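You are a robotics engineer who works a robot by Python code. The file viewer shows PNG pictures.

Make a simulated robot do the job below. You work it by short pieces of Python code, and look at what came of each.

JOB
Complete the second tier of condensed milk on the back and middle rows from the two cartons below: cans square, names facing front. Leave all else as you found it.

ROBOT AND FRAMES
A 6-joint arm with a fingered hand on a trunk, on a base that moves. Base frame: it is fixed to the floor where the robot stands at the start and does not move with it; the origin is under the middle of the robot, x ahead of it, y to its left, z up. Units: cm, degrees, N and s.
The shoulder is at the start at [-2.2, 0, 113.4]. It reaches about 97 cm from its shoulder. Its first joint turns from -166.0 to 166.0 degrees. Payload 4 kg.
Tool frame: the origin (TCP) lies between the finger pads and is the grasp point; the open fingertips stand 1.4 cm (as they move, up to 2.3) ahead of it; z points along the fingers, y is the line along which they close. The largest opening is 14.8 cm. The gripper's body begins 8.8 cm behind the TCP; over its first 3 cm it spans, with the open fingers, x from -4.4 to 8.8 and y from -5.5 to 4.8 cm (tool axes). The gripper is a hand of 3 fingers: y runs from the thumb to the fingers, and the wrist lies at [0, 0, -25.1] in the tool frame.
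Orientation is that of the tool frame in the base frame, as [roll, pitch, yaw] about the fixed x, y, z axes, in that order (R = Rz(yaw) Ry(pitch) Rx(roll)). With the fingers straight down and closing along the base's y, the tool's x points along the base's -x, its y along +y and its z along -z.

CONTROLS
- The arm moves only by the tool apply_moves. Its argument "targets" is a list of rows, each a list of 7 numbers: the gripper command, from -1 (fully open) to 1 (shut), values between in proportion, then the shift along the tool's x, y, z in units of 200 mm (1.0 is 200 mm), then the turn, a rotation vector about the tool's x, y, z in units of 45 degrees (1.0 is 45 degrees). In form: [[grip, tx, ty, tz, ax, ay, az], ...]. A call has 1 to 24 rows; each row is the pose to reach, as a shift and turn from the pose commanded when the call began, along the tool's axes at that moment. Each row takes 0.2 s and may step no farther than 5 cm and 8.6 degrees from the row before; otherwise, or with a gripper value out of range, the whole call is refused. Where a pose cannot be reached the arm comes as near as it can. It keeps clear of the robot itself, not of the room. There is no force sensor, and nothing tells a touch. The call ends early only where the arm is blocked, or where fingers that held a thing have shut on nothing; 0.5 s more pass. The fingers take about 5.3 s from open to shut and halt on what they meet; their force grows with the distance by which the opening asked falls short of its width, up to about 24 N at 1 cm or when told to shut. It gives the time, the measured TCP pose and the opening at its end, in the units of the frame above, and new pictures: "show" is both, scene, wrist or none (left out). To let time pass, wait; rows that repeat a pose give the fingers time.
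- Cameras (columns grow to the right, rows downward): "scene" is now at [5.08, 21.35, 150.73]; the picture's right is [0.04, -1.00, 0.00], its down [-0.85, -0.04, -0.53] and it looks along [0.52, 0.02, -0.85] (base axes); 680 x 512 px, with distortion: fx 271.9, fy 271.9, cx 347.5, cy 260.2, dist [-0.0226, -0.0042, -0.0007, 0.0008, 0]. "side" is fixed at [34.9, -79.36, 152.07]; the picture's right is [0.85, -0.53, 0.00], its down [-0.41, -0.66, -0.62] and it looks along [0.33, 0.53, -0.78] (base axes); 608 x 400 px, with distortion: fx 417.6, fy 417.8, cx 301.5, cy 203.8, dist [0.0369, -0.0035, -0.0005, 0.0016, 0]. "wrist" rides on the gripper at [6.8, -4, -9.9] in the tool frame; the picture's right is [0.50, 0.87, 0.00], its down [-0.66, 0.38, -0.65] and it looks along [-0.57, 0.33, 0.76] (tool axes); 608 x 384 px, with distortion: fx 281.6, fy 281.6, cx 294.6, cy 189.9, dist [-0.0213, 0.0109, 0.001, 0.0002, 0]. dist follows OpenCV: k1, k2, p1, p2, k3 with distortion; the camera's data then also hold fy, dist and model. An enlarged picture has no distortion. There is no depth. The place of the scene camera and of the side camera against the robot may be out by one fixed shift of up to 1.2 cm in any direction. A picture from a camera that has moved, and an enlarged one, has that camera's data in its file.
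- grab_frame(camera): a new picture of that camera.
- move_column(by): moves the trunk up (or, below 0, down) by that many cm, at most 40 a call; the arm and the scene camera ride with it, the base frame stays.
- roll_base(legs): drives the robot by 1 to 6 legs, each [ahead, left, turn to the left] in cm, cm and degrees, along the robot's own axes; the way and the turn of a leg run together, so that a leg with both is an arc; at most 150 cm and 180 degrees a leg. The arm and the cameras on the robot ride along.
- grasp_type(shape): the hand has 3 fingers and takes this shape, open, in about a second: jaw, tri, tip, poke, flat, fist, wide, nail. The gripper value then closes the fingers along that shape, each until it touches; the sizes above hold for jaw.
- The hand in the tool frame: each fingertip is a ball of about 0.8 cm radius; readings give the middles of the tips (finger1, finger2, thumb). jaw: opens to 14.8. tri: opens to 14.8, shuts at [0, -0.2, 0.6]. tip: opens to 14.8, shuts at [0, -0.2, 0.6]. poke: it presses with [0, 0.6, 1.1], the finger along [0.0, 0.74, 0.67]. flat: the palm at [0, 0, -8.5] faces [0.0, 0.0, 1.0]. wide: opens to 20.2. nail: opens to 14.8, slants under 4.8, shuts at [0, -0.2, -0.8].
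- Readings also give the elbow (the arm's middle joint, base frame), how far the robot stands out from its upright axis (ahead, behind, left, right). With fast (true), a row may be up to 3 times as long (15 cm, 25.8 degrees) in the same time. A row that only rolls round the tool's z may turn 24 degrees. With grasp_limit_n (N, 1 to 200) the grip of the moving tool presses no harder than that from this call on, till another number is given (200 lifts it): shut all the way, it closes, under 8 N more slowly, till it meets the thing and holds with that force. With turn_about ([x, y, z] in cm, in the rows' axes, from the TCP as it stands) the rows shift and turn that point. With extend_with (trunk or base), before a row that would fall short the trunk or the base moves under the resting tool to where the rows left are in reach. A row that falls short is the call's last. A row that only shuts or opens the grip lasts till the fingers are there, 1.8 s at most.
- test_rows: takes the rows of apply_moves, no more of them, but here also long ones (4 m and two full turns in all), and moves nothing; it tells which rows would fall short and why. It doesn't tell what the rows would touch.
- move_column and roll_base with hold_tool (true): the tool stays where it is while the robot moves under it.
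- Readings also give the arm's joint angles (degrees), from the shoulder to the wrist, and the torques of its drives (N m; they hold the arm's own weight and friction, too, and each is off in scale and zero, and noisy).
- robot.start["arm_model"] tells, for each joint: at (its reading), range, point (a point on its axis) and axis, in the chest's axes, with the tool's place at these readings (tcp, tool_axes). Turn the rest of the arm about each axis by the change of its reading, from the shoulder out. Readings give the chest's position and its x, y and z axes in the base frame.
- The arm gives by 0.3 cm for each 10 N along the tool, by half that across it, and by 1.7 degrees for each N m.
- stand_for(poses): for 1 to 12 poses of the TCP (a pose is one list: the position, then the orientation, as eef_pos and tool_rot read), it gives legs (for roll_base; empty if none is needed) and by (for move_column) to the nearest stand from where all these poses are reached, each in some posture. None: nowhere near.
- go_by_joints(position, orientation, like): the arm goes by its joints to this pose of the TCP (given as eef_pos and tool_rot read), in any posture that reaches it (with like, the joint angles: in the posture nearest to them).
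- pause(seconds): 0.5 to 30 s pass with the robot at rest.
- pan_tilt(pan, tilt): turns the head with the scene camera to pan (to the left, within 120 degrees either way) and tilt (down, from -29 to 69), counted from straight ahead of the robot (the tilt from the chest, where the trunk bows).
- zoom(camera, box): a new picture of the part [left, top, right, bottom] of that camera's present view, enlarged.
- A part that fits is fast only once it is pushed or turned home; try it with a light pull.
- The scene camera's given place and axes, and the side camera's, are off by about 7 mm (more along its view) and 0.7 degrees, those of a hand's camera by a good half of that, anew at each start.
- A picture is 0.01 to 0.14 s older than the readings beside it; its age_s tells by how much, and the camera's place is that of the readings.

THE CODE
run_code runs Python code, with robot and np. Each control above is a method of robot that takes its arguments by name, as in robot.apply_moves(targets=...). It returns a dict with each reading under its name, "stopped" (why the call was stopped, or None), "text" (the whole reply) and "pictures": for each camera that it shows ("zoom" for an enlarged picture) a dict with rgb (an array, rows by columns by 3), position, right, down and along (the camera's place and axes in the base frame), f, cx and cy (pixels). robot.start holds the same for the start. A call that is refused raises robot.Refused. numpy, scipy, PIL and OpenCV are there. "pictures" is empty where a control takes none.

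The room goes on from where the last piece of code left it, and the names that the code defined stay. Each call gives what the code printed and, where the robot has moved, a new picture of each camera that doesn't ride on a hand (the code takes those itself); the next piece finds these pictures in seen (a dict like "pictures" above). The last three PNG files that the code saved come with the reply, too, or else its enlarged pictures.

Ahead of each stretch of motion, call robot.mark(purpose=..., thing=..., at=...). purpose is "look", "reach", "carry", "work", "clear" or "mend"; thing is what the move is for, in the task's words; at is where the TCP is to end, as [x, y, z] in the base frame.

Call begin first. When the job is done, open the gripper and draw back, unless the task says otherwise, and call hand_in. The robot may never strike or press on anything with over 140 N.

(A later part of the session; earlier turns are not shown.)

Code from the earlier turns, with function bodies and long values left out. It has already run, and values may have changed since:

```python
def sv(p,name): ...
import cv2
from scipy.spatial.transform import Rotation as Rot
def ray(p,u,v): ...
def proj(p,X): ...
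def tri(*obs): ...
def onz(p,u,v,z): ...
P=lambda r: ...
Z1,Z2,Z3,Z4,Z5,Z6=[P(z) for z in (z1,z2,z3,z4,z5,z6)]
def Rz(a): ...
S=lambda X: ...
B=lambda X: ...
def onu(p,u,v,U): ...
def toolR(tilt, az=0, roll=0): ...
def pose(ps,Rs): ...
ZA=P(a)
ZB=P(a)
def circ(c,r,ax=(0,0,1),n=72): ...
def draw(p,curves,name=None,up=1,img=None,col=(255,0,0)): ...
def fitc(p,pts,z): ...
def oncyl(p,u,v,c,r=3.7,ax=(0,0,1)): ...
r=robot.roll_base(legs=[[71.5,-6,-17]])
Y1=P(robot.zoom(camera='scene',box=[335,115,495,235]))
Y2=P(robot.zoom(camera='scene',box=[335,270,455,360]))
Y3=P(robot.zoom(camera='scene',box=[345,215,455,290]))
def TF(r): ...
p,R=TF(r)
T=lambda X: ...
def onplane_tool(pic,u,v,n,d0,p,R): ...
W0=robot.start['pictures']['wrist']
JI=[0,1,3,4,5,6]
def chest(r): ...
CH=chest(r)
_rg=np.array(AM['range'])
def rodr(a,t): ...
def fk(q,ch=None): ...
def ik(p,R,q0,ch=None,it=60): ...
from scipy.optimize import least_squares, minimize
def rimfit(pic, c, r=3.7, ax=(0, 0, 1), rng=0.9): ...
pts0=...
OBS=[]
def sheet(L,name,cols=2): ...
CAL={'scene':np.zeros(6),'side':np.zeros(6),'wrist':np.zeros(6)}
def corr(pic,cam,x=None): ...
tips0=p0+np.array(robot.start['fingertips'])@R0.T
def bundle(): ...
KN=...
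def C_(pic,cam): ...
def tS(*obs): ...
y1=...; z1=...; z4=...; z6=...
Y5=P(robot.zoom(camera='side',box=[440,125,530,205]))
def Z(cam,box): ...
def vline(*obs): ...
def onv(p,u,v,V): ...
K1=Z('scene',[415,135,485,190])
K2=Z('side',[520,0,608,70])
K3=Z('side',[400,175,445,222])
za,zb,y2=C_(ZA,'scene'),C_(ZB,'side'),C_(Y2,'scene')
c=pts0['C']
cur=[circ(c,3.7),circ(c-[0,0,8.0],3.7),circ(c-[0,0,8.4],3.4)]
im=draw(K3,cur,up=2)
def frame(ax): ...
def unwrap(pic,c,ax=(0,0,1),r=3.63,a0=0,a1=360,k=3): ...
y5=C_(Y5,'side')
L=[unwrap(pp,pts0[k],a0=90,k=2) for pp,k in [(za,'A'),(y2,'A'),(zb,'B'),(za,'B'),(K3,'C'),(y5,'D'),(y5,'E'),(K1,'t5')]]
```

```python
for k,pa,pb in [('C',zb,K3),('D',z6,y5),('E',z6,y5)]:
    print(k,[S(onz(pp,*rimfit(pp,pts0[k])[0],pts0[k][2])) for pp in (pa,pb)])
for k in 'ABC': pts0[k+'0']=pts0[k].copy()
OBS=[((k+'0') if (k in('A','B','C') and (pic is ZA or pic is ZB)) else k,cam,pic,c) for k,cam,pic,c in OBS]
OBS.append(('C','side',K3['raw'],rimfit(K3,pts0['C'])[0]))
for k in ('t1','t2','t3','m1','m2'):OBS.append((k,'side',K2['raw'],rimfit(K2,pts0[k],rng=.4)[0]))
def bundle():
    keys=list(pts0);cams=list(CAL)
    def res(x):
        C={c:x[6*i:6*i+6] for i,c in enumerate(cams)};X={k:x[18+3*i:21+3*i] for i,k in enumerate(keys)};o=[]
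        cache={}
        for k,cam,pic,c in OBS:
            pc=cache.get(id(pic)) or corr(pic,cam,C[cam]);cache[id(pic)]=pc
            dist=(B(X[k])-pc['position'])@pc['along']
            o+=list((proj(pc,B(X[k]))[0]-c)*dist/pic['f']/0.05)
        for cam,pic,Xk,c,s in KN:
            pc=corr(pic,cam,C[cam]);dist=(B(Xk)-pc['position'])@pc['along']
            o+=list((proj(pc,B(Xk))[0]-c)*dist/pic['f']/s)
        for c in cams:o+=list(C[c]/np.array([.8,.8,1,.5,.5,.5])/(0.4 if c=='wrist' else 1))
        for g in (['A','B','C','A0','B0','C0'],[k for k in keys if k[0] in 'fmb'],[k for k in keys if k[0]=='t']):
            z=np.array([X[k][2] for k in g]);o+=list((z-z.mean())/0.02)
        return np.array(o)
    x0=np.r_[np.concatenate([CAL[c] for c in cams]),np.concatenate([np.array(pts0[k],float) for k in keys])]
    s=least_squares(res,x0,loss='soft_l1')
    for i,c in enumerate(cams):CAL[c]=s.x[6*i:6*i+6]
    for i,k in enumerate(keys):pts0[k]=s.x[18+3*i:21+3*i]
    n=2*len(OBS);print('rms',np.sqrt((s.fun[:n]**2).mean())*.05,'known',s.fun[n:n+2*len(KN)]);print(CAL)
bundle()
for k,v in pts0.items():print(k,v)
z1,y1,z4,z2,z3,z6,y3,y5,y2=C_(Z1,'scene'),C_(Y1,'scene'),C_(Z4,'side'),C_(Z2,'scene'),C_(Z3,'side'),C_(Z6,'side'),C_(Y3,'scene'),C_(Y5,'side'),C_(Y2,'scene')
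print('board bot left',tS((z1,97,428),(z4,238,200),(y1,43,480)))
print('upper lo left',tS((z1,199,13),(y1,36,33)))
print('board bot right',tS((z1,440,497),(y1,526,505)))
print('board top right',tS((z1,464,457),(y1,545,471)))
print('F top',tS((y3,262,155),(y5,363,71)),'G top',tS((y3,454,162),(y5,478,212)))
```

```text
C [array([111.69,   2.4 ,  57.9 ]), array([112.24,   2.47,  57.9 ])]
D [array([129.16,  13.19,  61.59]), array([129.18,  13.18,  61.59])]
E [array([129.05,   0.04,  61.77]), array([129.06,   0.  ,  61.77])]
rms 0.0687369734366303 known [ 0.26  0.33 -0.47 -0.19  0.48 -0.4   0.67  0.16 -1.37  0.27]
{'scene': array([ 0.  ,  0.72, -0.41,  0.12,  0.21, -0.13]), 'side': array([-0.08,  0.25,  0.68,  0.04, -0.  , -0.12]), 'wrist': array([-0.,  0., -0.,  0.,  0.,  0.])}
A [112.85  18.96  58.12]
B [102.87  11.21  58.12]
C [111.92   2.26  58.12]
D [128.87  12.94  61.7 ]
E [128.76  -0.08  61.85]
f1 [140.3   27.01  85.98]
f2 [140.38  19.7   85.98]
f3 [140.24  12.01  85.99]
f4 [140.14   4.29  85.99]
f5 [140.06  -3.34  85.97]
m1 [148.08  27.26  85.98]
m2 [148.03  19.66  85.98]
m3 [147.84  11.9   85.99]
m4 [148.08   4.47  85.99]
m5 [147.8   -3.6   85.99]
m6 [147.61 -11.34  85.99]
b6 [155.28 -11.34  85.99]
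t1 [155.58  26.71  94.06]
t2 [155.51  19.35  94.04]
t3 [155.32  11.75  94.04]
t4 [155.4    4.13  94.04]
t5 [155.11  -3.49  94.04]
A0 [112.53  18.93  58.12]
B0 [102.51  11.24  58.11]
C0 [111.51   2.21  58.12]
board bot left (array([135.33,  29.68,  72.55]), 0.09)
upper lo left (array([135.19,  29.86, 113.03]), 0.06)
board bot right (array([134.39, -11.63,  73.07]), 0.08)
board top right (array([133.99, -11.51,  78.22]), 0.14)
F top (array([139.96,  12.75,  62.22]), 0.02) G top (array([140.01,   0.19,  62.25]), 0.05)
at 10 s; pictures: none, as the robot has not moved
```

```python
from functools import lru_cache
CR,CHt=3.7,8.05
FB=np.array([3.7,-9.2]);FL=(5.4,3.2,2.35)
def ztip(rho):return 0.65
@lru_cache(None)
def fing(rho):
    def pts(x):
        a=x[0]-np.array([0,1,2])*x[1];return FB+np.vstack([[0,0],np.cumsum(np.c_[np.sin(a),np.cos(a)]*np.array(FL)[:,None],0)])
    s=least_squares(lambda x:pts(x)[-1]-[rho,ztip(rho)],[0.4,0.4]);return pts(s.x)
FD=[np.array([np.cos(a),np.sin(a),0]) for a in np.radians([30,150,-90])]
@lru_cache(None)
def hand_sph(rho):
    J=fing(rho);o=[];nm=[]
    for i,d in enumerate(FD):
        for (a,b,n,ra,rb) in [(0,1,5,1.15,1.15),(1,2,4,1.2,1.0),(2,3,4,1.05,0.8)]:
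            for t in np.linspace(0,1,n):
                q=J[a]*(1-t)+J[b]*t;o.append(list(d*q[0]+[0,0,q[1]])+[ra if t==0 else rb]);nm.append(f'f{i}l{a}')
        o.append(list(d*2.7+[0,0,-10.6])+[2.5]);nm.append('palm')
        o.append(list(-d*1.6+[0,0,-11])+[2.5]);nm.append('palm')
    for z,ra in [(-12.5,4.0),(-15,3.4),(-18,3.9),(-21,3.9)]:o.append([0,0,z,ra]);nm.append('neck')
    o.append([7.3,-4.25,-10.5,1.8]);nm.append('cam')
    return np.array(o),nm
def body(p,R,rho,q=None):
    o,nm=hand_sph(round(float(rho),2));X=p+o[:,:3]@R.T;rad=o[:,3];nm=list(nm)
    if q is None:
        X=np.vstack([X,p-25.1*R[:,2]]);rad=np.r_[rad,5.6];nm.append('wrist')
    else:
        _,_,pts,axs=fk(q);w=pts[4]
        E=[w+s*axs[4] for s in(-2.2,0,2.2)]+[w-s*axs[3] for s in (6,10,14,18,22,27)]+[pts[2]]
        X=np.vstack([X,E]);rad=np.r_[rad,[4.1]*3,[5.2,5.3,5.5,5.7,6,6],8];nm+=['wrist']*3+['fore']*6+['elbow']
    return X,rad,nm
BOX={'face':([134.2,-12,112.9],[137.2,60,122]),'upper':([134.2,-16,119],[162,60,150]),'lpost':([135,29.8,0],[137.3,35,180]),'lwall':([137,31.3,0],[162,34,180]),
 'rpost':([134,-20,0],[136.4,-11.4,180]),'keys':([131.8,-18,66],[134,-12.3,82]),'cord':([133,-16,80],[134,-13.5,125]),'rwall':([136,-20,0],[162,-15.3,180]),'back':([160,-20,0],[165,40,180]),'board':([134.2,-16,72.6],[162,32,78]),
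 'carton':([95,-8.8,0],[124,31,50.05]),'ofront':([124.2,-11,45],[125.5,29,62]),'oright':([125,-11,45],[150,-10,62]),'oleft':([124.5,28,45],[150,29,62])}
CAN={k:(pts0[k].copy(),np.array([0,0,1.]),CR,CHt) for k in pts0 if k[-1]!='0'}
CAN['f6']=(np.array([139.9,-11.2,86]),np.array([0,0,1.]),CR,CHt)
def dcyl(X,c,ax,r,h):
    Y=X-c;z=Y@ax;a=np.linalg.norm(Y-np.outer(z,ax),axis=1)-r;b=np.abs(z+h/2)-h/2
    return np.hypot(np.maximum(a,0),np.maximum(b,0))+np.minimum(np.maximum(a,b),0)
def dbox(X,lo,hi):
    d=np.maximum(np.array(lo)-X,X-np.array(hi));return np.linalg.norm(np.maximum(d,0),axis=1)+np.minimum(d.max(1),0)
def clear(p,R,rho,q=None,skip=(),held=None):
    X,rad,nm=body(p,R,rho,q);o={}
    if held is not None:
        c=p+R@held[0];ax=R@held[1];E=np.vstack([circ(c-ax*h,CR,ax,24) for h in(0,4,CHt)]);X=np.vstack([X,E]);rad=np.r_[rad,np.zeros(len(E))];nm+=['held']*len(E)
    for k,b in BOX.items():
        if k in skip:continue
        d=dbox(X,*b)-rad;i=d.argmin();o[k]=(round(float(d[i]),2),nm[i])
    for k,c in CAN.items():
        if k in skip:continue
        d=dcyl(X,*c)-rad;i=d.argmin();o[k]=(round(float(d[i]),2),nm[i])
    return o
def worst(o,n=4):return sorted([(v[0],k,v[1]) for k,v in o.items()])[:n]
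def vpose(c,tilt,az,roll,rho,back=0):
    # the midpoint of the two low fingertips lies 'back' cm before point c
    R0=toolR(tilt,az,0);d=Rz(az)[:,0]
    return np.asarray(c,float)-back*d+0.5*rho*R0[:,1]-ztip(rho)*R0[:,2],toolR(tilt,az,roll)
for roll in (60,180,-60):print(roll,'cam',toolR(60,0,roll)@[6.8,-4,0])
q0=np.array(r['joint angles'],float)
for tilt in (55,60,65):
  for az,c in [(-10,(149.3,-9.2)),(-15,(149,-9.3)),(-20,(148.7,-9.4))]:
    pp,RR=vpose([*c,86+6],tilt,az,60,5.2);q,e=ik(pp,RR,[0,60,0,70,0,-20,0]);print(tilt,az,q,e<.05,worst(clear(pp,RR,5.8,q)))
for tilt in (60,65,70):
  for az in (-12,-15,-18):
    rho=3.0;pp,RR=vpose([155.28,-11.34,86+5.2],tilt,az,60,rho,np.sqrt(4.5**2-.75*rho**2));q,e=ik(pp,RR,[0,60,0,70,0,-20,0]);print(tilt,az,q,e<.05,worst(clear(pp,RR,rho,q)))
```

```text
60 cam [1.94 6.86 3.37]
180 cam [ 2.   -6.8   3.46]
-60 cam [-3.94 -0.06 -6.83]
55 -10 [ 9.67 55.21  0.   66.31 -0.33 -3.51 61.76] True [(-0.39, 'rwall', 'f1l2'), (0.66, 't5', 'f2l2'), (0.69, 'rpost', 'neck'), (1.48, 'face', 'wrist')]
55 -15 [ 8.29 54.92  0.   66.91 56.12 -6.36  9.  ] True [(-0.27, 'face', 'wrist'), (-0.19, 'rwall', 'f1l2'), (0.56, 't5', 'f2l2'), (1.77, 'rpost', 'neck')]
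55 -20 [  6.92  54.92   0.    66.86  74.64 -10.95  -5.81] True [(-0.65, 'face', 'wrist'), (0.05, 'rwall', 'f1l2'), (0.48, 't5', 'f2l2'), (1.94, 'rpost', 'palm')]
60 -10 [  9.63  54.91   0.    70.5    0.63 -12.39  60.82] True [(-0.38, 'rwall', 'f1l2'), (0.64, 't5', 'f2l2'), (0.88, 'rpost', 'neck'), (3.01, 'cord', 'neck')]
60 -15 [  8.1   54.66   0.    71.    25.57 -13.68  39.62] True [(-0.18, 'rwall', 'f1l2'), (0.54, 't5', 'f2l2'), (1.37, 'rpost', 'palm'), (2.74, 'face', 'wrist')]
60 -20 [  6.59  54.7    0.    70.86  45.18 -16.4   23.75] True [(0.06, 'rwall', 'f1l2'), (0.47, 't5', 'f2l2'), (1.64, 'rpost', 'palm'), (2.02, 'face', 'wrist')]
65 -10 [  9.57  55.22   0.    73.72   0.89 -20.93  60.61] True [(-0.37, 'rwall', 'f1l2'), (0.62, 't5', 'f2l2'), (0.66, 'rpost', 'neck'), (3.14, 'cord', 'neck')]
65 -15 [  7.93  55.     0.    74.16  17.47 -21.82  47.8 ] True [(-0.17, 'rwall', 'f1l2'), (0.52, 't5', 'f2l2'), (1.04, 'rpost', 'palm'), (4.23, 'cord', 'palm')]
65 -20 [  6.29  55.07   0.    73.94  32.59 -23.62  36.43] True [(0.07, 'rwall', 'f1l2'), (0.45, 't5', 'f2l2'), (1.44, 'rpost', 'palm'), (4.59, 'cord', 'palm')]
60 -12 [ 9.79 59.93  0.   62.79 10.15 -9.79 52.37] True [(-0.11, 'rwall', 'f1l1'), (0.13, 'rpost', 'neck'), (0.4, 't5', 'f2l2'), (1.96, 'cord', 'wrist')]
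60 -15 [  8.64  60.08   0.    62.41  30.32 -10.66  34.46] True [(0.05, 't5', 'f2l2'), (0.38, 'rwall', 'f1l1'), (1.12, 'rpost', 'neck'), (2.99, 'face', 'wrist')]
60 -18 [  7.51  60.39   0.    61.66  46.97 -12.35  20.02] True [(-0.31, 't5', 'f2l2'), (0.75, 'rwall', 'f1l2'), (2.1, 'rpost', 'neck'), (2.43, 'face', 'wrist')]
65 -12 [  9.71  60.25   0.    65.94   6.4  -18.22  56.17] True [(-0.09, 'rwall', 'f1l1'), (0.31, 'rpost', 'neck'), (0.4, 't5', 'f2l2'), (2.65, 'cord', 'neck')]
65 -15 [  8.49  60.4    0.    65.55  18.68 -18.62  46.14] True [(0.05, 't5', 'f2l2'), (0.4, 'rwall', 'f1l1'), (1.32, 'rpost', 'neck'), (3.69, 'cord', 'neck')]
65 -18 [  7.28  60.7    0.    64.8   30.4  -19.5   36.64] True [(-0.31, 't5', 'f2l2'), (0.75, 'rwall', 'f1l2'), (2.32, 'rpost', 'neck'), (4.08, 'm6', 'f1l2')]
70 -12 [  9.63  61.16   0.    68.09   5.11 -26.26  57.5 ] True [(-0.08, 'rwall', 'f1l1'), (0.39, 't5', 'f2l2'), (0.46, 'rpost', 'neck'), (2.65, 'cord', 'neck')]
70 -15 [  8.35  61.3    0.    67.69  14.3  -26.47  50.55] True [(0.04, 't5', 'f2l2'), (0.41, 'rwall', 'f1l2'), (1.51, 'rpost', 'neck'), (3.73, 'cord', 'neck')]
70 -18 [  7.08  61.6    0.    66.93  23.36 -26.99  43.71] True [(-0.32, 't5', 'f2l2'), (0.74, 'rwall', 'f1l2'), (2.37, 'rpost', 'neck'), (3.92, 'm6', 'f1l2')]
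at 10 s; pictures: none, as the robot has not moved
```

```python
from scipy.ndimage import uniform_filter1d
ST=dict(p=p.copy(),R=R.copy(),rho=8.2,q=np.array(r['joint angles'],float),r=r,held=None)
g_of=lambda rho:float(np.clip(1-2*(rho-0.8)/7.4,-1,1))
def plan(wps,v=18,w=32,sm=0.5,st=None):
    st=st or ST
    dt=0.02;Pp=[st['p']];Q=[Rot.from_matrix(st['R']).as_quat()];G=[st['rho']];a=(st['p'],st['R'],st['rho'])
    for wp in wps:
        b=wp[:3];vv=wp[3] if len(wp)>3 else v
        rv=Rot.from_matrix(b[1]@a[1].T).as_rotvec()
        Tt=max(np.linalg.norm(b[0]-a[0])/vv,np.degrees(np.linalg.norm(rv))/w,abs(b[2]-a[2])/1.3,dt);n=int(np.ceil(Tt/dt))
        for t in np.arange(1,n+1)/n:
            Pp.append(a[0]+(b[0]-a[0])*t);qq=(Rot.from_rotvec(rv*t)*Rot.from_matrix(a[1])).as_quat();Q.append(qq*np.sign(qq@Q[-1]));G.append(a[2]+(b[2]-a[2])*t)
        a=b
    M=np.c_[Pp,Q,G];k=int(sm/dt)//2
    M=np.vstack([np.repeat(M[:1],k,0),M,np.repeat(M[-1:],k,0)]);M=uniform_filter1d(M,2*k+1,axis=0,mode='nearest')
    n=int(np.ceil((len(M)-1)*dt/0.2));ts=np.linspace(0,len(M)-1,n+1)[1:]
    M=np.array([np.interp(ts,np.arange(len(M)),M[:,j]) for j in range(8)]).T
    return [(m[:3],Rot.from_quat(m[3:7]).as_matrix(),m[7]) for m in M]
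def rows_of(path,st=None):
    st=st or ST
    return [[g_of(g)]+[float(x) for x in (pp-st['p'])@st['R']/20]+[float(x) for x in np.degrees(Rot.from_matrix(st['R'].T@RR).as_rotvec())/45] for pp,RR,g in path]
def check(path,skip=(),held=None,verbose=True,st=None,every=1):
    q=(st or ST)['q'].copy();best={};mx=0
    for i,(pp,RR,g) in enumerate(path):
        q2,e=ik(pp,RR,q);dq=np.abs(q2-q).max();mx=max(mx,dq);q=q2;o=clear(pp,RR,g,q,skip,held)
        for k,vv in o.items():
            if k not in best or vv[0]<best[k][0]:best[k]=(vv[0],vv[1]+'@%d'%i)
        bad=e>.05 or np.any(q<_rg[:,0]-1e-6) or np.any(q>_rg[:,1]+1e-6)
        if (verbose and (i%every==0 or i==len(path)-1)) or bad:print(i,pp.round(1),round(g,2),q[JI].round(0),'BAD' if bad else '',worst(o,2))
    print('rows',len(path),'maxdq',round(mx),'q',q[JI].round(0),worst(best,6))
    return dict(p=path[-1][0],R=path[-1][1],rho=path[-1][2],q=q)
def run(path,show=None,**kw):
    n=int(np.ceil(len(path)/24));m=int(np.ceil(len(path)/n))
    for i in range(0,len(path),m):
        seg=path[i:i+m];a=dict(kw)
        if show and i+m>=len(path):a['show']=show
        rr=robot.apply_moves(targets=rows_of(seg),**a)
        ST.update(p=seg[-1][0].copy(),R=seg[-1][1].copy(),rho=seg[-1][2]);upd(rr)
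        if rr['stopped']:
            print('STOPPED',rr['text']);pm,Rm=TF(rr);ST.update(p=pm,R=Rm);break
    pm,Rm=TF(rr);t=np.array(rr['fingertips'])
    print('at',pm,'err',pm-ST['p'],np.degrees(Rot.from_matrix(Rm@ST['R'].T).as_rotvec()),'w',rr['grip_width'],'rho',np.hypot(t[:,0],t[:,1]),'z',t[:,2],'q',ST['q'][JI],'chest',CH[0])
    return rr
def upd(rr):
    global CH
    ST['q']=np.array(rr['joint angles'],float);ST['r']=rr;CH=chest(rr)
def tipsW(rr=None):
    rr=rr or ST['r'];pm,Rm=TF(rr);return pm+np.array(rr['fingertips'])@Rm.T
UP=np.array([0,0,1.])
TILT=62;PAZ=-20
az=226-180+PAZ
gp,gR=vpose(pts0['C']-UP*2.2,TILT,az,60,5.2)
pre=gp-gR[:,2]*5+UP*2
path=plan([(pre-gR[:,2]*3+UP*4,gR,6.6),(pre,gR,6.6)])
check(path,every=2)
print(robot.test_rows(targets=rows_of(path))['text'])
```

```text
0 [ 82.7 -21.8  74.9] 8.18 [ 57.  46. 136. -50.  -8. -96.]  [(25.53, 'carton', 'f1l2'), (29.93, 'C', 'f1l2')]
2 [ 84.5 -20.2  74.4] 8.06 [ 55.  47. 133. -93. -10. -43.]  [(24.88, 'carton', 'f1l2'), (28.19, 'C', 'f1l2')]
4 [ 86.7 -18.1  73.7] 7.91 [  54.   49.  130. -111.  -17.  -14.]  [(24.18, 'carton', 'f1l2'), (26.18, 'C', 'f1l2')]
6 [ 89.  -16.1  73.1] 7.76 [  53.   52.  127. -113.  -24.   -1.]  [(23.5, 'carton', 'f1l2'), (24.31, 'C', 'f1l2')]
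8 [ 91.3 -14.   72.4] 7.6 [  53.   55.  125. -109.  -31.    7.]  [(21.79, 'carton', 'f2l2'), (22.5, 'C', 'f1l2')]
10 [ 93.5 -11.9  71.8] 7.45 [  52.   58.  123. -103.  -37.   12.]  [(18.92, 'carton', 'f2l2'), (20.67, 'C', 'f1l2')]
12 [95.8 -9.9 71.2] 7.3 [ 51.  62. 123. -96. -44.  16.]  [(16.63, 'carton', 'f2l2'), (18.76, 'C', 'f1l2')]
14 [98.1 -7.8 70.5] 7.14 [ 49.  66. 122. -87. -51.  19.]  [(15.29, 'carton', 'f2l2'), (16.71, 'C', 'f1l2')]
16 [100.4  -5.8  69.9] 6.99 [ 46.  70. 122. -78. -58.  23.]  [(14.5, 'C', 'f1l2'), (14.62, 'B', 'f2l2')]
18 [102.6  -3.7  69.3] 6.84 [ 42.  74. 123. -69. -67.  27.]  [(10.83, 'B', 'f2l2'), (11.92, 'C', 'f2l2')]
20 [104.9  -1.7  68.6] 6.68 [ 37.  78. 123. -58. -76.  33.]  [(7.88, 'B', 'f2l2'), (9.19, 'C', 'f2l2')]
22 [107.4   0.   65.5] 6.6 [ 30.  84. 117. -50. -81.  40.]  [(4.22, 'B', 'f2l2'), (5.38, 'C', 'f2l2')]
24 [108.5   0.6  62.9] 6.6 [ 27.  87. 112. -48. -81.  42.]  [(2.23, 'B', 'f2l2'), (3.23, 'C', 'f1l2')]
rows 25 maxdq 30 q [ 27.  87. 112. -48. -81.  42.] [(2.23, 'B', 'f2l2@24'), (3.23, 'C', 'f1l2@24'), (8.8, 'carton', 'f1l2@24'), (11.26, 'A', 'f2l2@24'), (13.12, 'ofront', 'f0l2@24'), (14.09, 'E', 'f0l2@24')]
Traceback (most recent call last):
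  File "code19", line 57, in <module>
    print(robot.test_rows(targets=rows_of(path))['text'])
          ~~~~~~~~~~~~~~~^^^^^^^^^^^^^^^^^^^^^^^
Refused: the rows must be a list of 1 to 24 entries
at 10 s; pictures: none, as the robot has not moved
```

```python
def jwps(a,b,qa,n=8,qb=None):
    qa,_=ik(a[0],a[1],qa);qb,e=ik(b[0],b[1],qa if qb is None else qb);assert e<.05
    o=[]
    for t in np.arange(1,n)/n:
        pp,RR,_,_=fk(qa+(qb-qa)*t);o.append((pp,RR,a[2]+(b[2]-a[2])*t))
    return o+[b]
cur_=lambda:(ST['p'],ST['R'],ST['rho'])
path=plan(jwps(cur_(),(pre-gR[:,2]*3+UP*3,gR,6.4),ST['q'],qb=[27,87,0,112,-48,-81,42])+[(pre,gR,6.2)],w=35)
e=check(path,every=3)
t=robot.test_rows(targets=rows_of(path[:24]));print(t['text'])
```

```text
0 [ 82.8 -21.9  74.7] 8.18 [  57.   46.  137.  -44.   -9. -102.]  [(25.44, 'carton', 'f1l2'), (29.83, 'C', 'f1l2')]
3 [ 87.7 -20.5  72.2] 7.93 [ 54.  51. 134. -46. -19. -82.]  [(23.94, 'carton', 'f1l2'), (26.38, 'C', 'f1l2')]
6 [ 92.8 -18.   69.9] 7.66 [ 50.  56. 132. -46. -30. -61.]  [(18.81, 'carton', 'f0l2'), (23.49, 'C', 'f1l2')]
9 [ 97.1 -14.9  68.3] 7.4 [ 46.  62. 130. -47. -41. -40.]  [(17.16, 'C', 'f0l2'), (17.31, 'carton', 'f2l2')]
12 [100.6 -11.4  67.3] 7.14 [ 43.  67. 127. -49. -51. -20.]  [(12.54, 'carton', 'f2l2'), (13.03, 'C', 'f0l2')]
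15 [103.3  -7.8  66.9] 6.89 [ 39.  72. 125. -50. -62.  -0.]  [(11.0, 'carton', 'f2l2'), (11.91, 'C', 'f0l2')]
18 [105.   -4.2  66.9] 6.65 [ 36.  76. 123. -51. -71.  18.]  [(8.15, 'C', 'f2l2'), (9.26, 'B', 'f2l2')]
21 [106.3  -0.9  66.6] 6.41 [ 32.  81. 120. -51. -80.  36.]  [(5.78, 'B', 'f2l2'), (6.63, 'C', 'f2l2')]
24 [108.5   0.6  62.9] 6.2 [ 27.  87. 112. -48. -81.  42.]  [(2.56, 'B', 'f2l2'), (3.01, 'C', 'f1l2')]
rows 25 maxdq 7 q [ 27.  87. 112. -48. -81.  42.] [(2.56, 'B', 'f2l2@24'), (3.01, 'C', 'f1l2@24'), (8.98, 'carton', 'f1l2@24'), (11.4, 'A', 'f2l2@24'), (13.11, 'ofront', 'f0l2@24'), (14.08, 'E', 'f0l2@24')]
every row is in reach
fingertips at the last pose, as now bent (base frame): [[107.9, -30.3, 70.5], [103.3, -38.3, 59.6], [101.1, -24.2, 59.6]]
at 10 s; pictures: scene, side
```

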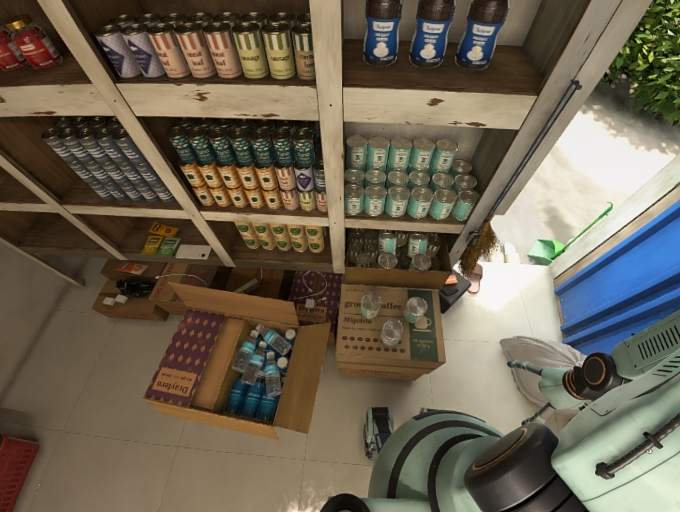

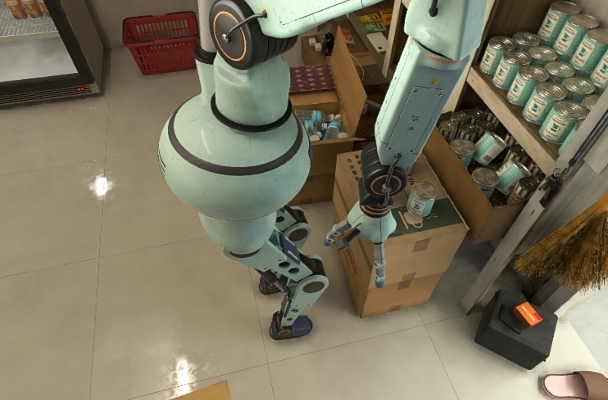

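```python
path=plan(jwps(cur_(),(pre-gR[:,2]*3+UP*3,gR,6.4),ST['q'],qb=[27,87,0,112,-48,-81,42])+[(pre,gR,6.2)],w=38);print(len(path))
def mark(purpose,thing,ps):robot.mark(purpose=purpose,thing=thing,at=[round(float(x),1) for x in B(ps)])
mark('reach','condensed milk can on the closed carton',gp)
rr=run(path,show='wrist');print(rr['text'])
def ZAt(cam,X,half):
    base=robot.grab_frame(camera=cam)['pictures'][cam]
    c=proj(corr(base,cam),B(X))[0];d=(B(X)-base['position'])@base['along'];H,Wd=base['rgb'].shape[:2]
    hy=half*base['f']/d;hx=hy*Wd/H;hx=min(hx,Wd/2);hy=min(hy,H/2)
    cx=np.clip(c[0],hx,Wd-hx);cy=np.clip(c[1],hy,H-hy)
    return Z(cam,[cx-hx,cy-hy,cx+hx,cy+hy])
def handcurves(rr=None):
    rr=rr or ST['r'];pm,Rm=TF(rr);o=[]
    for d,t in zip(FD,np.array(rr['fingertips'])):
        J=fing(round(float(np.hypot(t[0],t[1])),2));o.append(pm+(np.outer(J[:,0],d)+np.outer(J[:,1],[0,0,1]))@Rm.T);o.append((pm+Rm@t)[None])
    return o
def cancurves(keys):
    o=[]
    for k in keys:
        c,ax,r_,h=CAN[k];o+=[circ(c,r_,ax)]
    return o
w1=corr(rr['pictures']['wrist'],'wrist');s1=ZAt('scene',ST['p']-UP*3,13);d1=ZAt('side',ST['p']-UP*3,12)
cur=handcurves()+cancurves('ABCDE');T1=tipsW()
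draw(w1,cur,'w1.png',up=2);draw(s1,cur,'s1.png',up=2);draw(d1,cur,'d1.png',up=2);
```

```text
23
at [108.39   0.74  62.84] err [-0.15  0.13 -0.03] [-0.   -0.11 -0.06] w 10.78 rho [6.25 6.14 6.23] z [0.5  0.62 0.55] q [ 27.3  87.2 112.  -47.4 -81.1  41.6] chest [ 63.56   4.51 113.7 ]
time_s: 14.9
eef_pos: [103.9, -30.88, 62.84]
tool_rot: [136.6, -49.9, 60.0]
grip_width: 10.78
shape: jaw
fingertips: [[5.42, 3.12, 0.5], [-5.37, 2.98, 0.62], [0.05, -6.23, 0.55]]
joint angles: [27.3, 87.2, 0.0, 112.0, -47.4, -81.1, 41.6]
joint torques: [2.36, -18.31, -0.38, 2.14, -0.39, -0.66, -0.08]
elbow: [91.73, -40.94, 107.48]
joints allow a turn about the tool's z of: [130.0, -210.0]
trunk travel left (down, up): [-28.3, 3.4]
robot x, y, heading: [67.3, -15.69, -16.2]
stands out: [44.2, 27.2, 33.1, 26.0]
chest position: [62.11, -14.21, 113.7]
chest axes: [[0.9514, -0.2823, -0.1229], [0.2844, 0.9587, 0.0], [0.1179, -0.0349, 0.9924]]
head pan, tilt: [2.6, 58.3]
at 15 s; pictures: scene, side, w1.png, s1.png, d1.png
```

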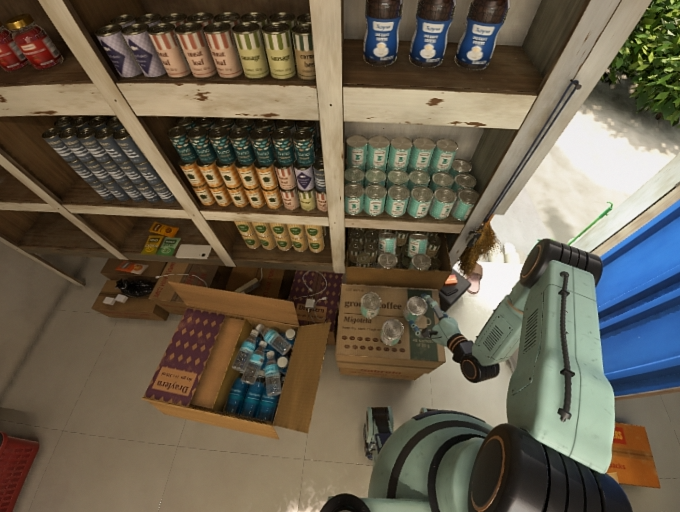

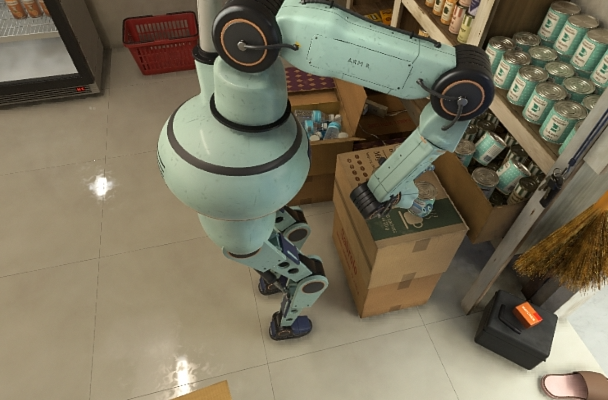

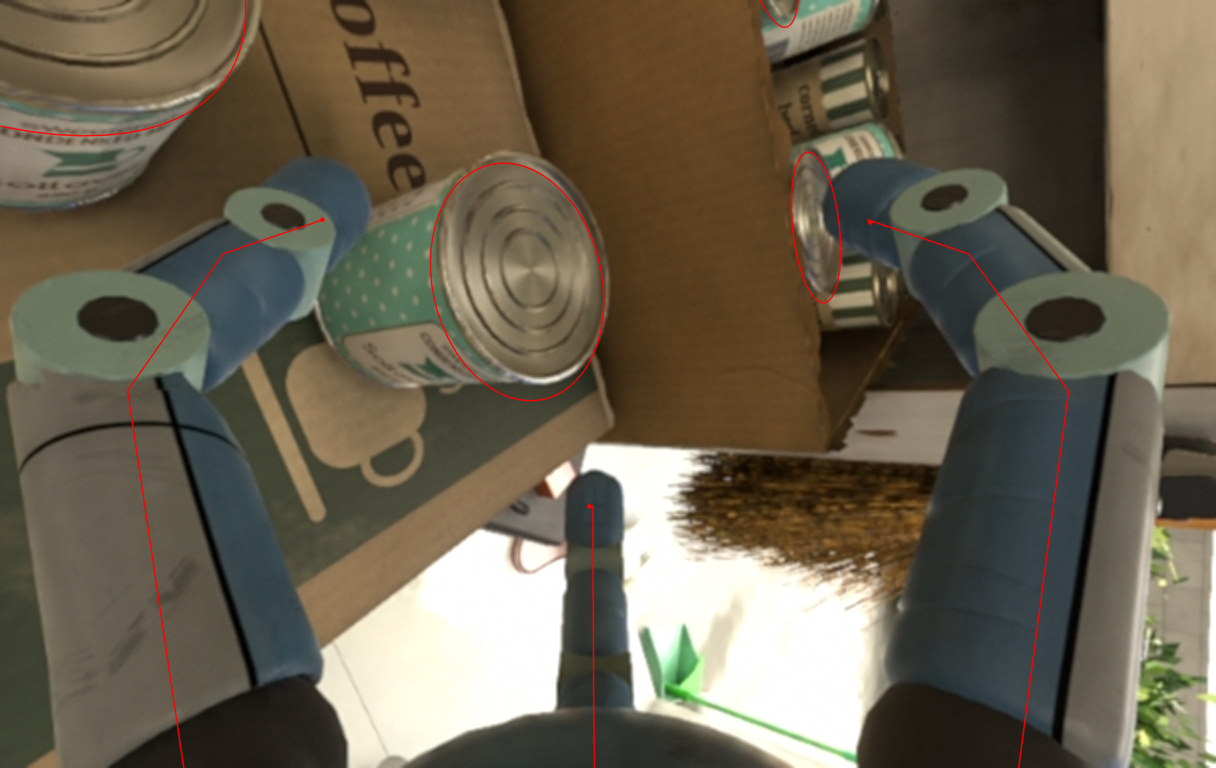

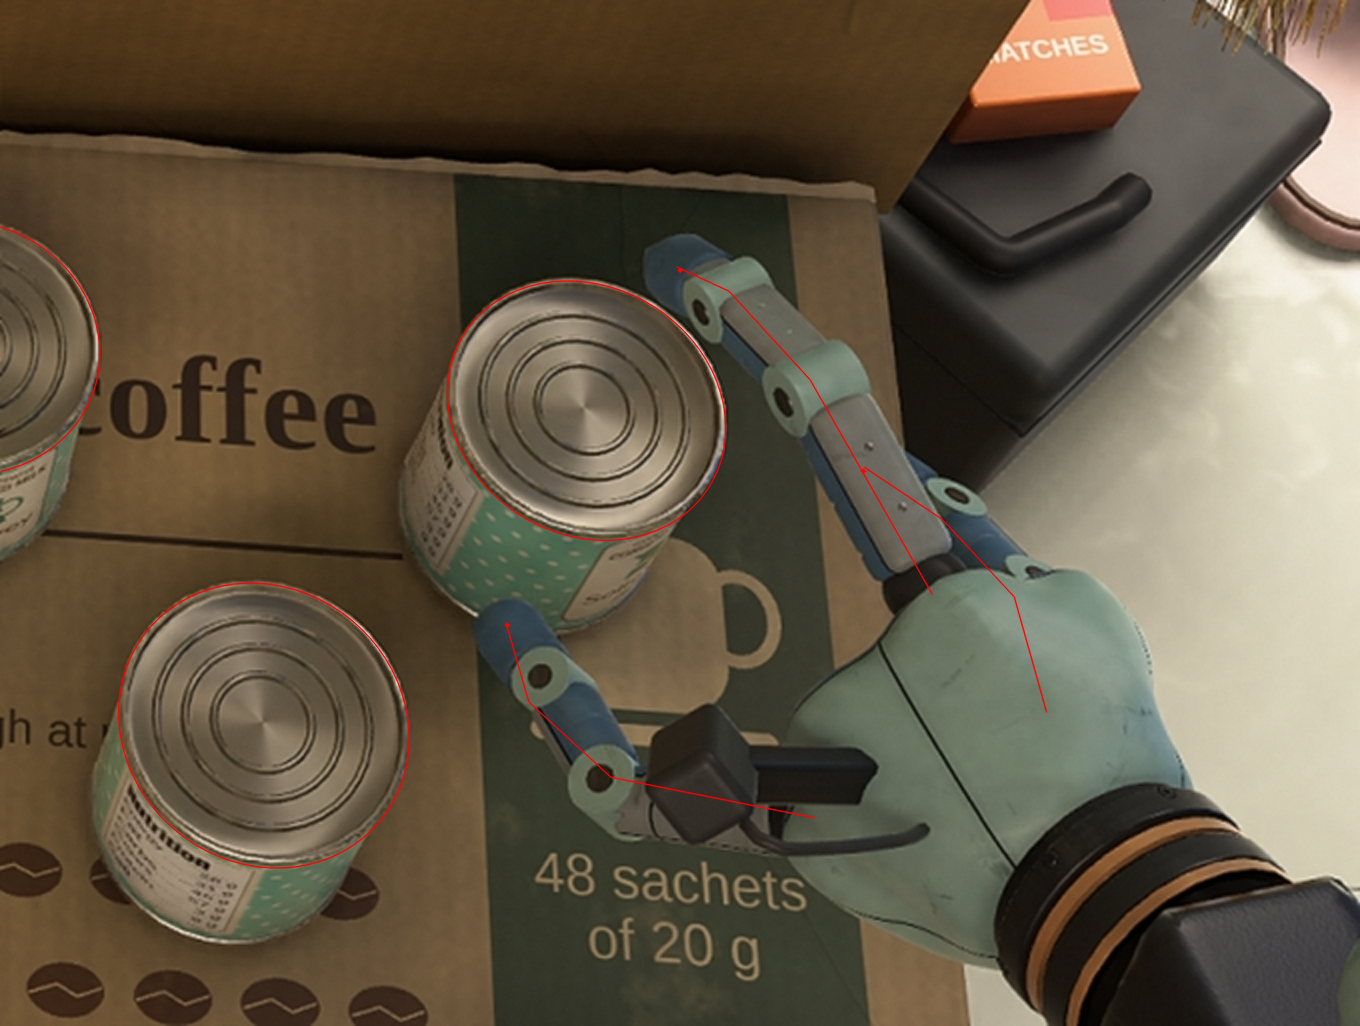

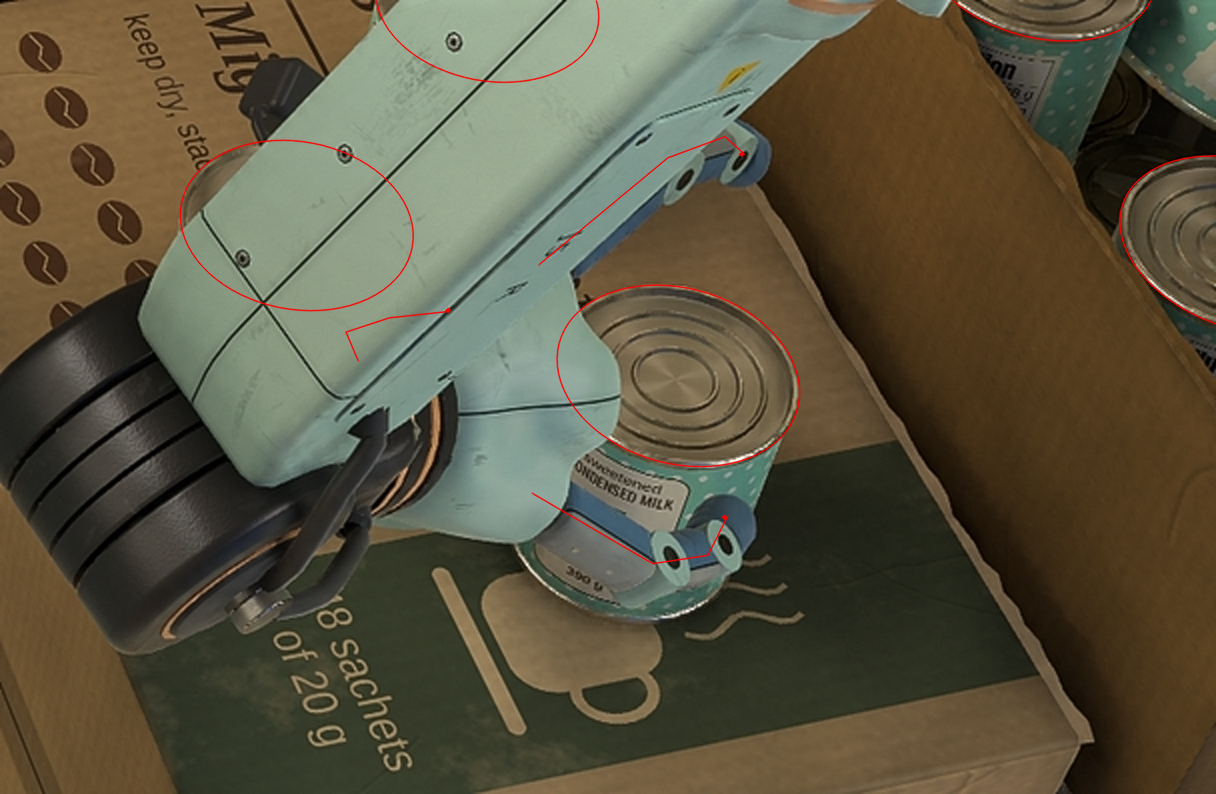

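```python
FL=(5.7,3.2,1.95)
def ztip(rho):return 0.58
fing.cache_clear();hand_sph.cache_clear()
KN+=[('scene',s1['raw'],T1[0],(679/2,270/2),.12),('scene',s1['raw'],T1[2],(508/2,629/2),.12),('side',d1['raw'],T1[0],(738/2,153/2),.12),('side',d1['raw'],T1[1],(724/2,527/2),.12),
     ('wrist',w1['raw'],T1[2],(314/2,212/2),.1),('wrist',w1['raw'],T1[0],(880/2,212/2),.1),('wrist',w1['raw'],T1[1],(594/2,500/2),.1)]
KN+=[('wrist',W0,tips0[2],(103,79),.12),('wrist',W0,tips0[0],(485,79),.12),('wrist',W0,tips0[1],(296,268),.12)]
cC_,qC=rimfit(w1,pts0['C'],rng=.6);print(cC_*2,qC.min(0)*2,qC.max(0)*2)
OBS.append(('C','wrist',w1['raw'],cC_))
for k in 'BC':OBS.append((k,'scene',s1['raw'],rimfit(s1,pts0[k],rng=.4)[0]))
bundle()
for k,v in pts0.items():
    if k in CAN:print(k,v,v-CAN[k][0]);CAN[k]=(v.copy(),UP,CR,CHt)
```

```text
[535.34 268.24] [434.96 147.71] [608.33 385.31]
rms 0.06958536518282239 known [ 0.17  1.11 -0.65  0.54  0.61 -0.24  0.69  0.05 -1.24  0.43  0.85  0.63  0.6  -0.49  0.5   1.72 -0.32 -0.99  1.35 -0.4  -0.44  0.08 -0.82  0.59  0.02 -1.58
  0.51 -1.64 -0.15 -0.76]
{'scene': array([-0.1 ,  0.61, -0.68,  0.12,  0.17, -0.11]), 'side': array([-0.07,  0.3 ,  0.58,  0.14, -0.01, -0.17]), 'wrist': array([-0.07,  0.11,  0.17, -0.09, -0.03,  0.03])}
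A [112.86  19.12  58.28] [0.02 0.16 0.16]
B [102.93  11.36  58.28] [0.06 0.15 0.16]
C [111.99   2.41  58.28] [0.06 0.15 0.16]
D [128.91  13.1   61.89] [0.04 0.16 0.18]
E [128.8    0.06  62.02] [0.05 0.14 0.17]
f1 [140.35  27.18  86.19] [0.05 0.17 0.21]
f2 [140.42  19.85  86.19] [0.05 0.15 0.21]
f3 [140.28  12.14  86.2 ] [0.04 0.14 0.21]
f4 [140.17   4.41  86.2 ] [0.04 0.13 0.21]
f5 [140.09  -3.22  86.18] [0.03 0.12 0.2 ]
m1 [148.14  27.42  86.19] [0.06 0.16 0.21]
m2 [148.08  19.81  86.19] [0.05 0.15 0.21]
m3 [147.89  12.04  86.2 ] [0.05 0.14 0.21]
m4 [148.13   4.61  86.19] [0.05 0.13 0.21]
m5 [147.83  -3.47  86.2 ] [0.03 0.13 0.21]
m6 [147.64 -11.22  86.2 ] [0.03 0.13 0.21]
b6 [155.31 -11.21  86.2 ] [0.03 0.13 0.21]
t1 [155.64  26.86  94.29] [0.05 0.16 0.23]
t2 [155.56  19.49  94.27] [0.05 0.14 0.23]
t3 [155.35  11.87  94.27] [0.04 0.13 0.23]
t4 [155.43   4.26  94.27] [0.03 0.13 0.23]
t5 [155.13  -3.36  94.27] [0.02 0.13 0.23]
at 15 s; pictures: none, as the robot has not moved
```

```python
gp,gR=vpose(pts0['C']-UP*2.2,TILT,az,60,5.2)
mark('reach','condensed milk can on the closed carton',gp)
path=plan([(gp,gR,5.9)],v=8)
check(path,verbose=False)
rr=run(path+[(gp,gR,4.55)],show='wrist')
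print(rr['text'])
w1=corr(rr['pictures']['wrist'],'wrist');s1=ZAt('scene',ST['p']-UP*3,10)
cur=handcurves()+cancurves('ABC');print(tipsW(),np.linalg.norm(tipsW()[1]-tipsW()[2]))
sheet([draw(w1,cur),draw(s1,cur)],'g1.png')
```

```text
rows 7 maxdq 2 q [ 21.  92. 101. -42. -78.  47.] [(0.61, 'C', 'f1l2@6'), (1.34, 'B', 'f2l1@6'), (4.92, 'carton', 'f1l2@6'), (7.97, 'ofront', 'f0l2@6'), (8.12, 'A', 'f2l2@6'), (9.47, 'E', 'f0l2@6')]
at [112.49   2.83  58.65] err [-0.13  0.11 -0.  ] [-0.   -0.11 -0.06] w 7.23 rho [2.65 4.57 5.04] z [0.36 0.74 0.65] q [ 20.4  91.8 101.2 -41.8 -78.   47.4] chest [ 63.57   4.5  113.7 ]
time_s: 18.1
eef_pos: [108.43, -30.08, 58.65]
tool_rot: [136.6, -49.9, 60.0]
grip_width: 7.23
shape: jaw
fingertips: [[2.3, 1.31, 0.36], [-3.86, 2.45, 0.74], [0.05, -5.04, 0.65]]
joint angles: [20.4, 91.8, 0.0, 101.2, -41.8, -78.0, 47.4]
joint torques: [1.78, -19.44, -0.62, 1.69, -0.53, -1.2, -0.03]
elbow: [93.83, -37.06, 104.23]
joints allow a turn about the tool's z of: [120.0, -220.0]
trunk travel left (down, up): [-28.3, 3.4]
robot x, y, heading: [67.3, -15.69, -16.2]
stands out: [46.6, 27.1, 33.1, 26.0]
chest position: [62.12, -14.22, 113.7]
chest axes: [[0.9514, -0.2823, -0.123], [0.2844, 0.9587, 0.0], [0.1179, -0.035, 0.9924]]
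head pan, tilt: [2.6, 58.3]
[[113.88   3.53  60.82]
 [113.96  -0.96  56.44]
 [110.04   6.52  56.15]] 8.449633128130479
at 18 s; pictures: scene, side, g1.png
```

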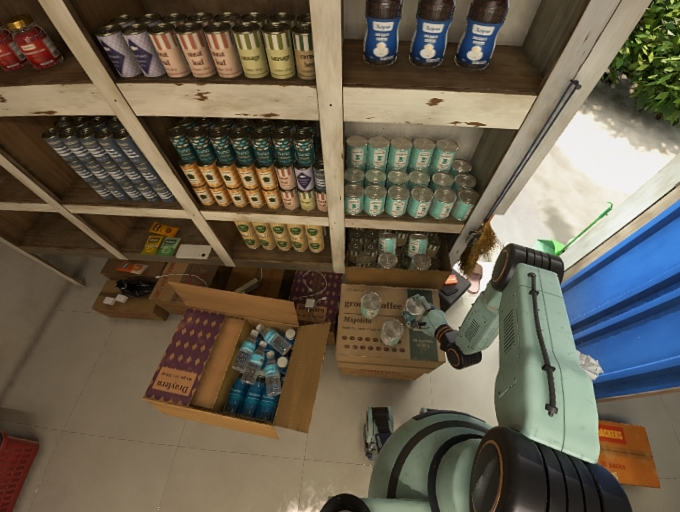

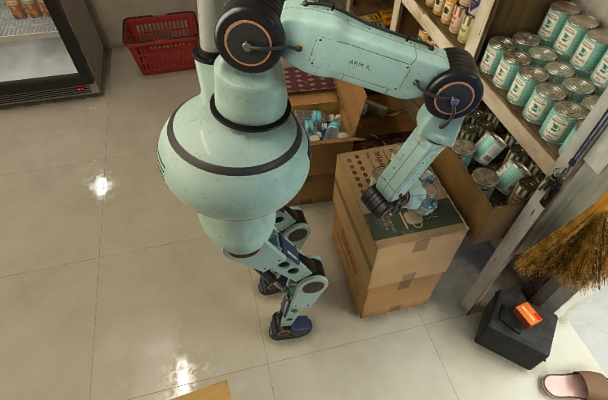

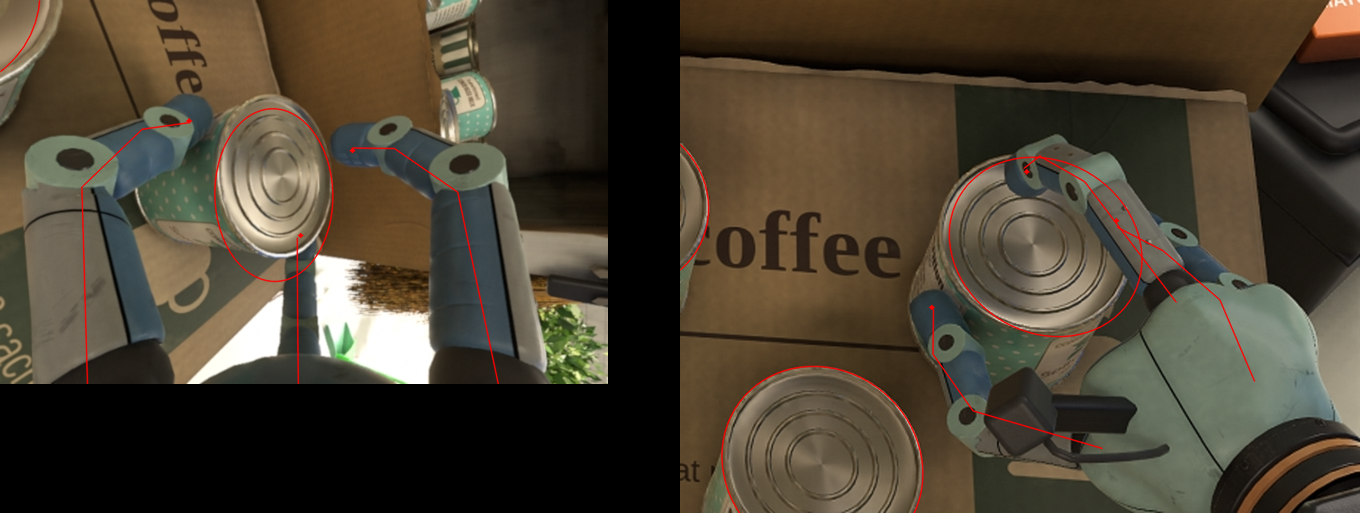

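```python
pl_c=np.array([148.7,-9.2,86.2+5.9]);plp,plR=vpose(pl_c,TILT,PAZ,60,5.2)
mark('carry','condensed milk can to the back row, right end',plp)
path=plan([(gp+UP*3.5,gR,4.55)],v=5)
rr=run(path,show='wrist');print(rr['fingertips'],rr['joint torques'])
w1=corr(rr['pictures']['wrist'],'wrist');s1=ZAt('scene',ST['p']-UP*3,10);d1=ZAt('side',ST['p']-UP*6,9)
cur=handcurves();print(tipsW(),np.linalg.norm(tipsW()[1]-tipsW()[2]))
sheet([draw(w1,cur),draw(s1,cur),draw(d1,cur)],'g2.png')
```

```text
at [112.63   2.79  62.15] err [ 0.01  0.07 -0.  ] [-0.18  0.   -0.08] w 7.42 rho [4.38 4.4  4.62] z [0.56 0.62 0.65] q [ 20.8  86.5 107.6 -42.  -78.7  46.5] chest [ 63.56   4.51 113.7 ]
[[3.81, 2.16, 0.56], [-3.79, 2.24, 0.62], [0.05, -4.62, 0.65]] [1.64, -18.34, -0.43, 0.87, -0.27, -0.75, 0.02]
[[114.91   3.94  65.75]
 [113.88  -0.87  59.96]
 [110.43   6.19  59.83]] 7.861685569901659
at 20 s; pictures: scene, side, g2.png
```

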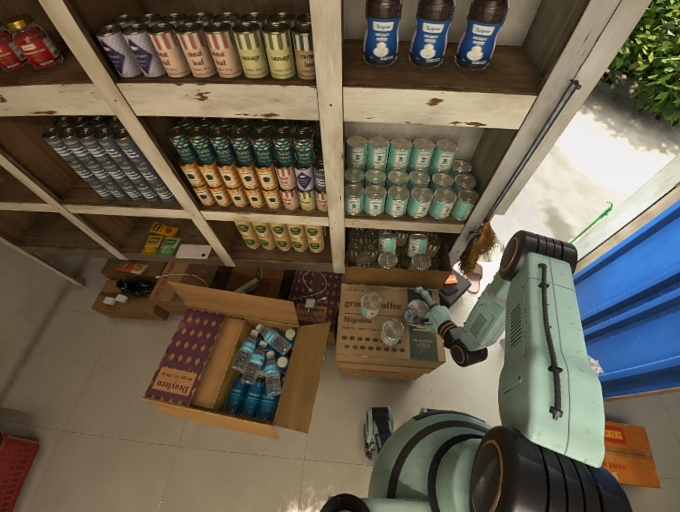

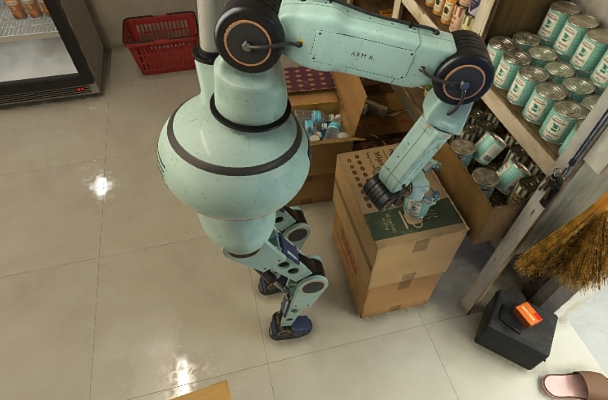

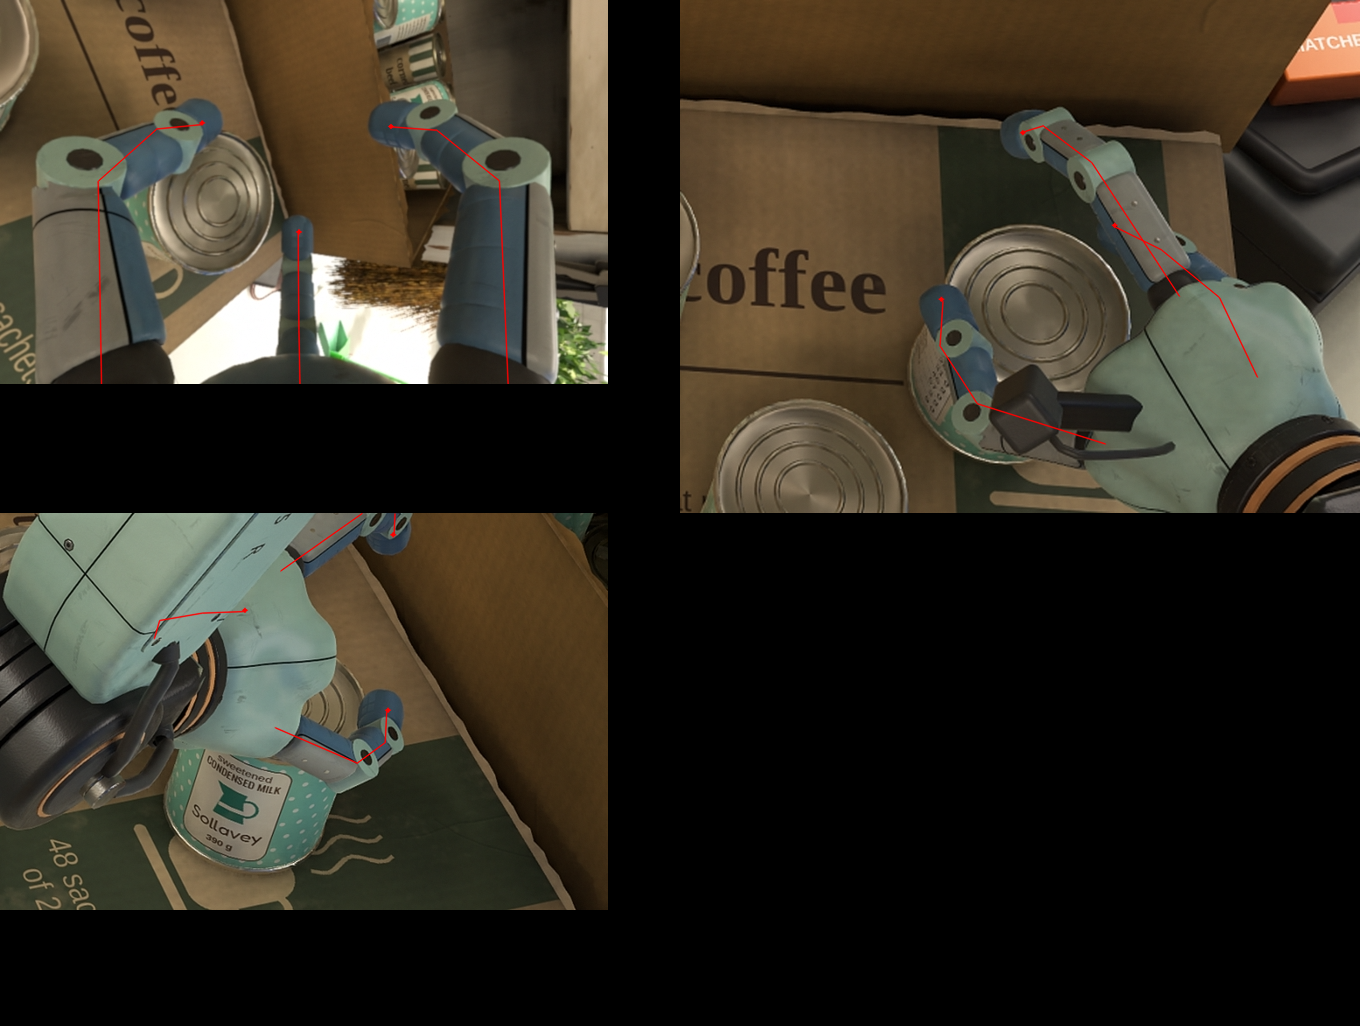

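```python
o=[]
for pic in (w1,s1):
    c,q=rimfit(pic,pts0['C']+[-.4,.3,0],rng=1.0);print(S(onz(pic,*c,58.28)));o.append((pic,*c))
cC2=S(onz(*o[1],58.28))
sheet([draw(pp,[circ(cC2,3.7),circ(cC2-UP*8.05,3.7)]) for pp in (w1,s1,d1)]+[unwrap(d1,cC2,a0=90,k=2)],'g3.png')
```

```text
[111.08   2.38  58.28]
[110.83   2.09  58.28]
at 20 s; pictures: g3.png
```

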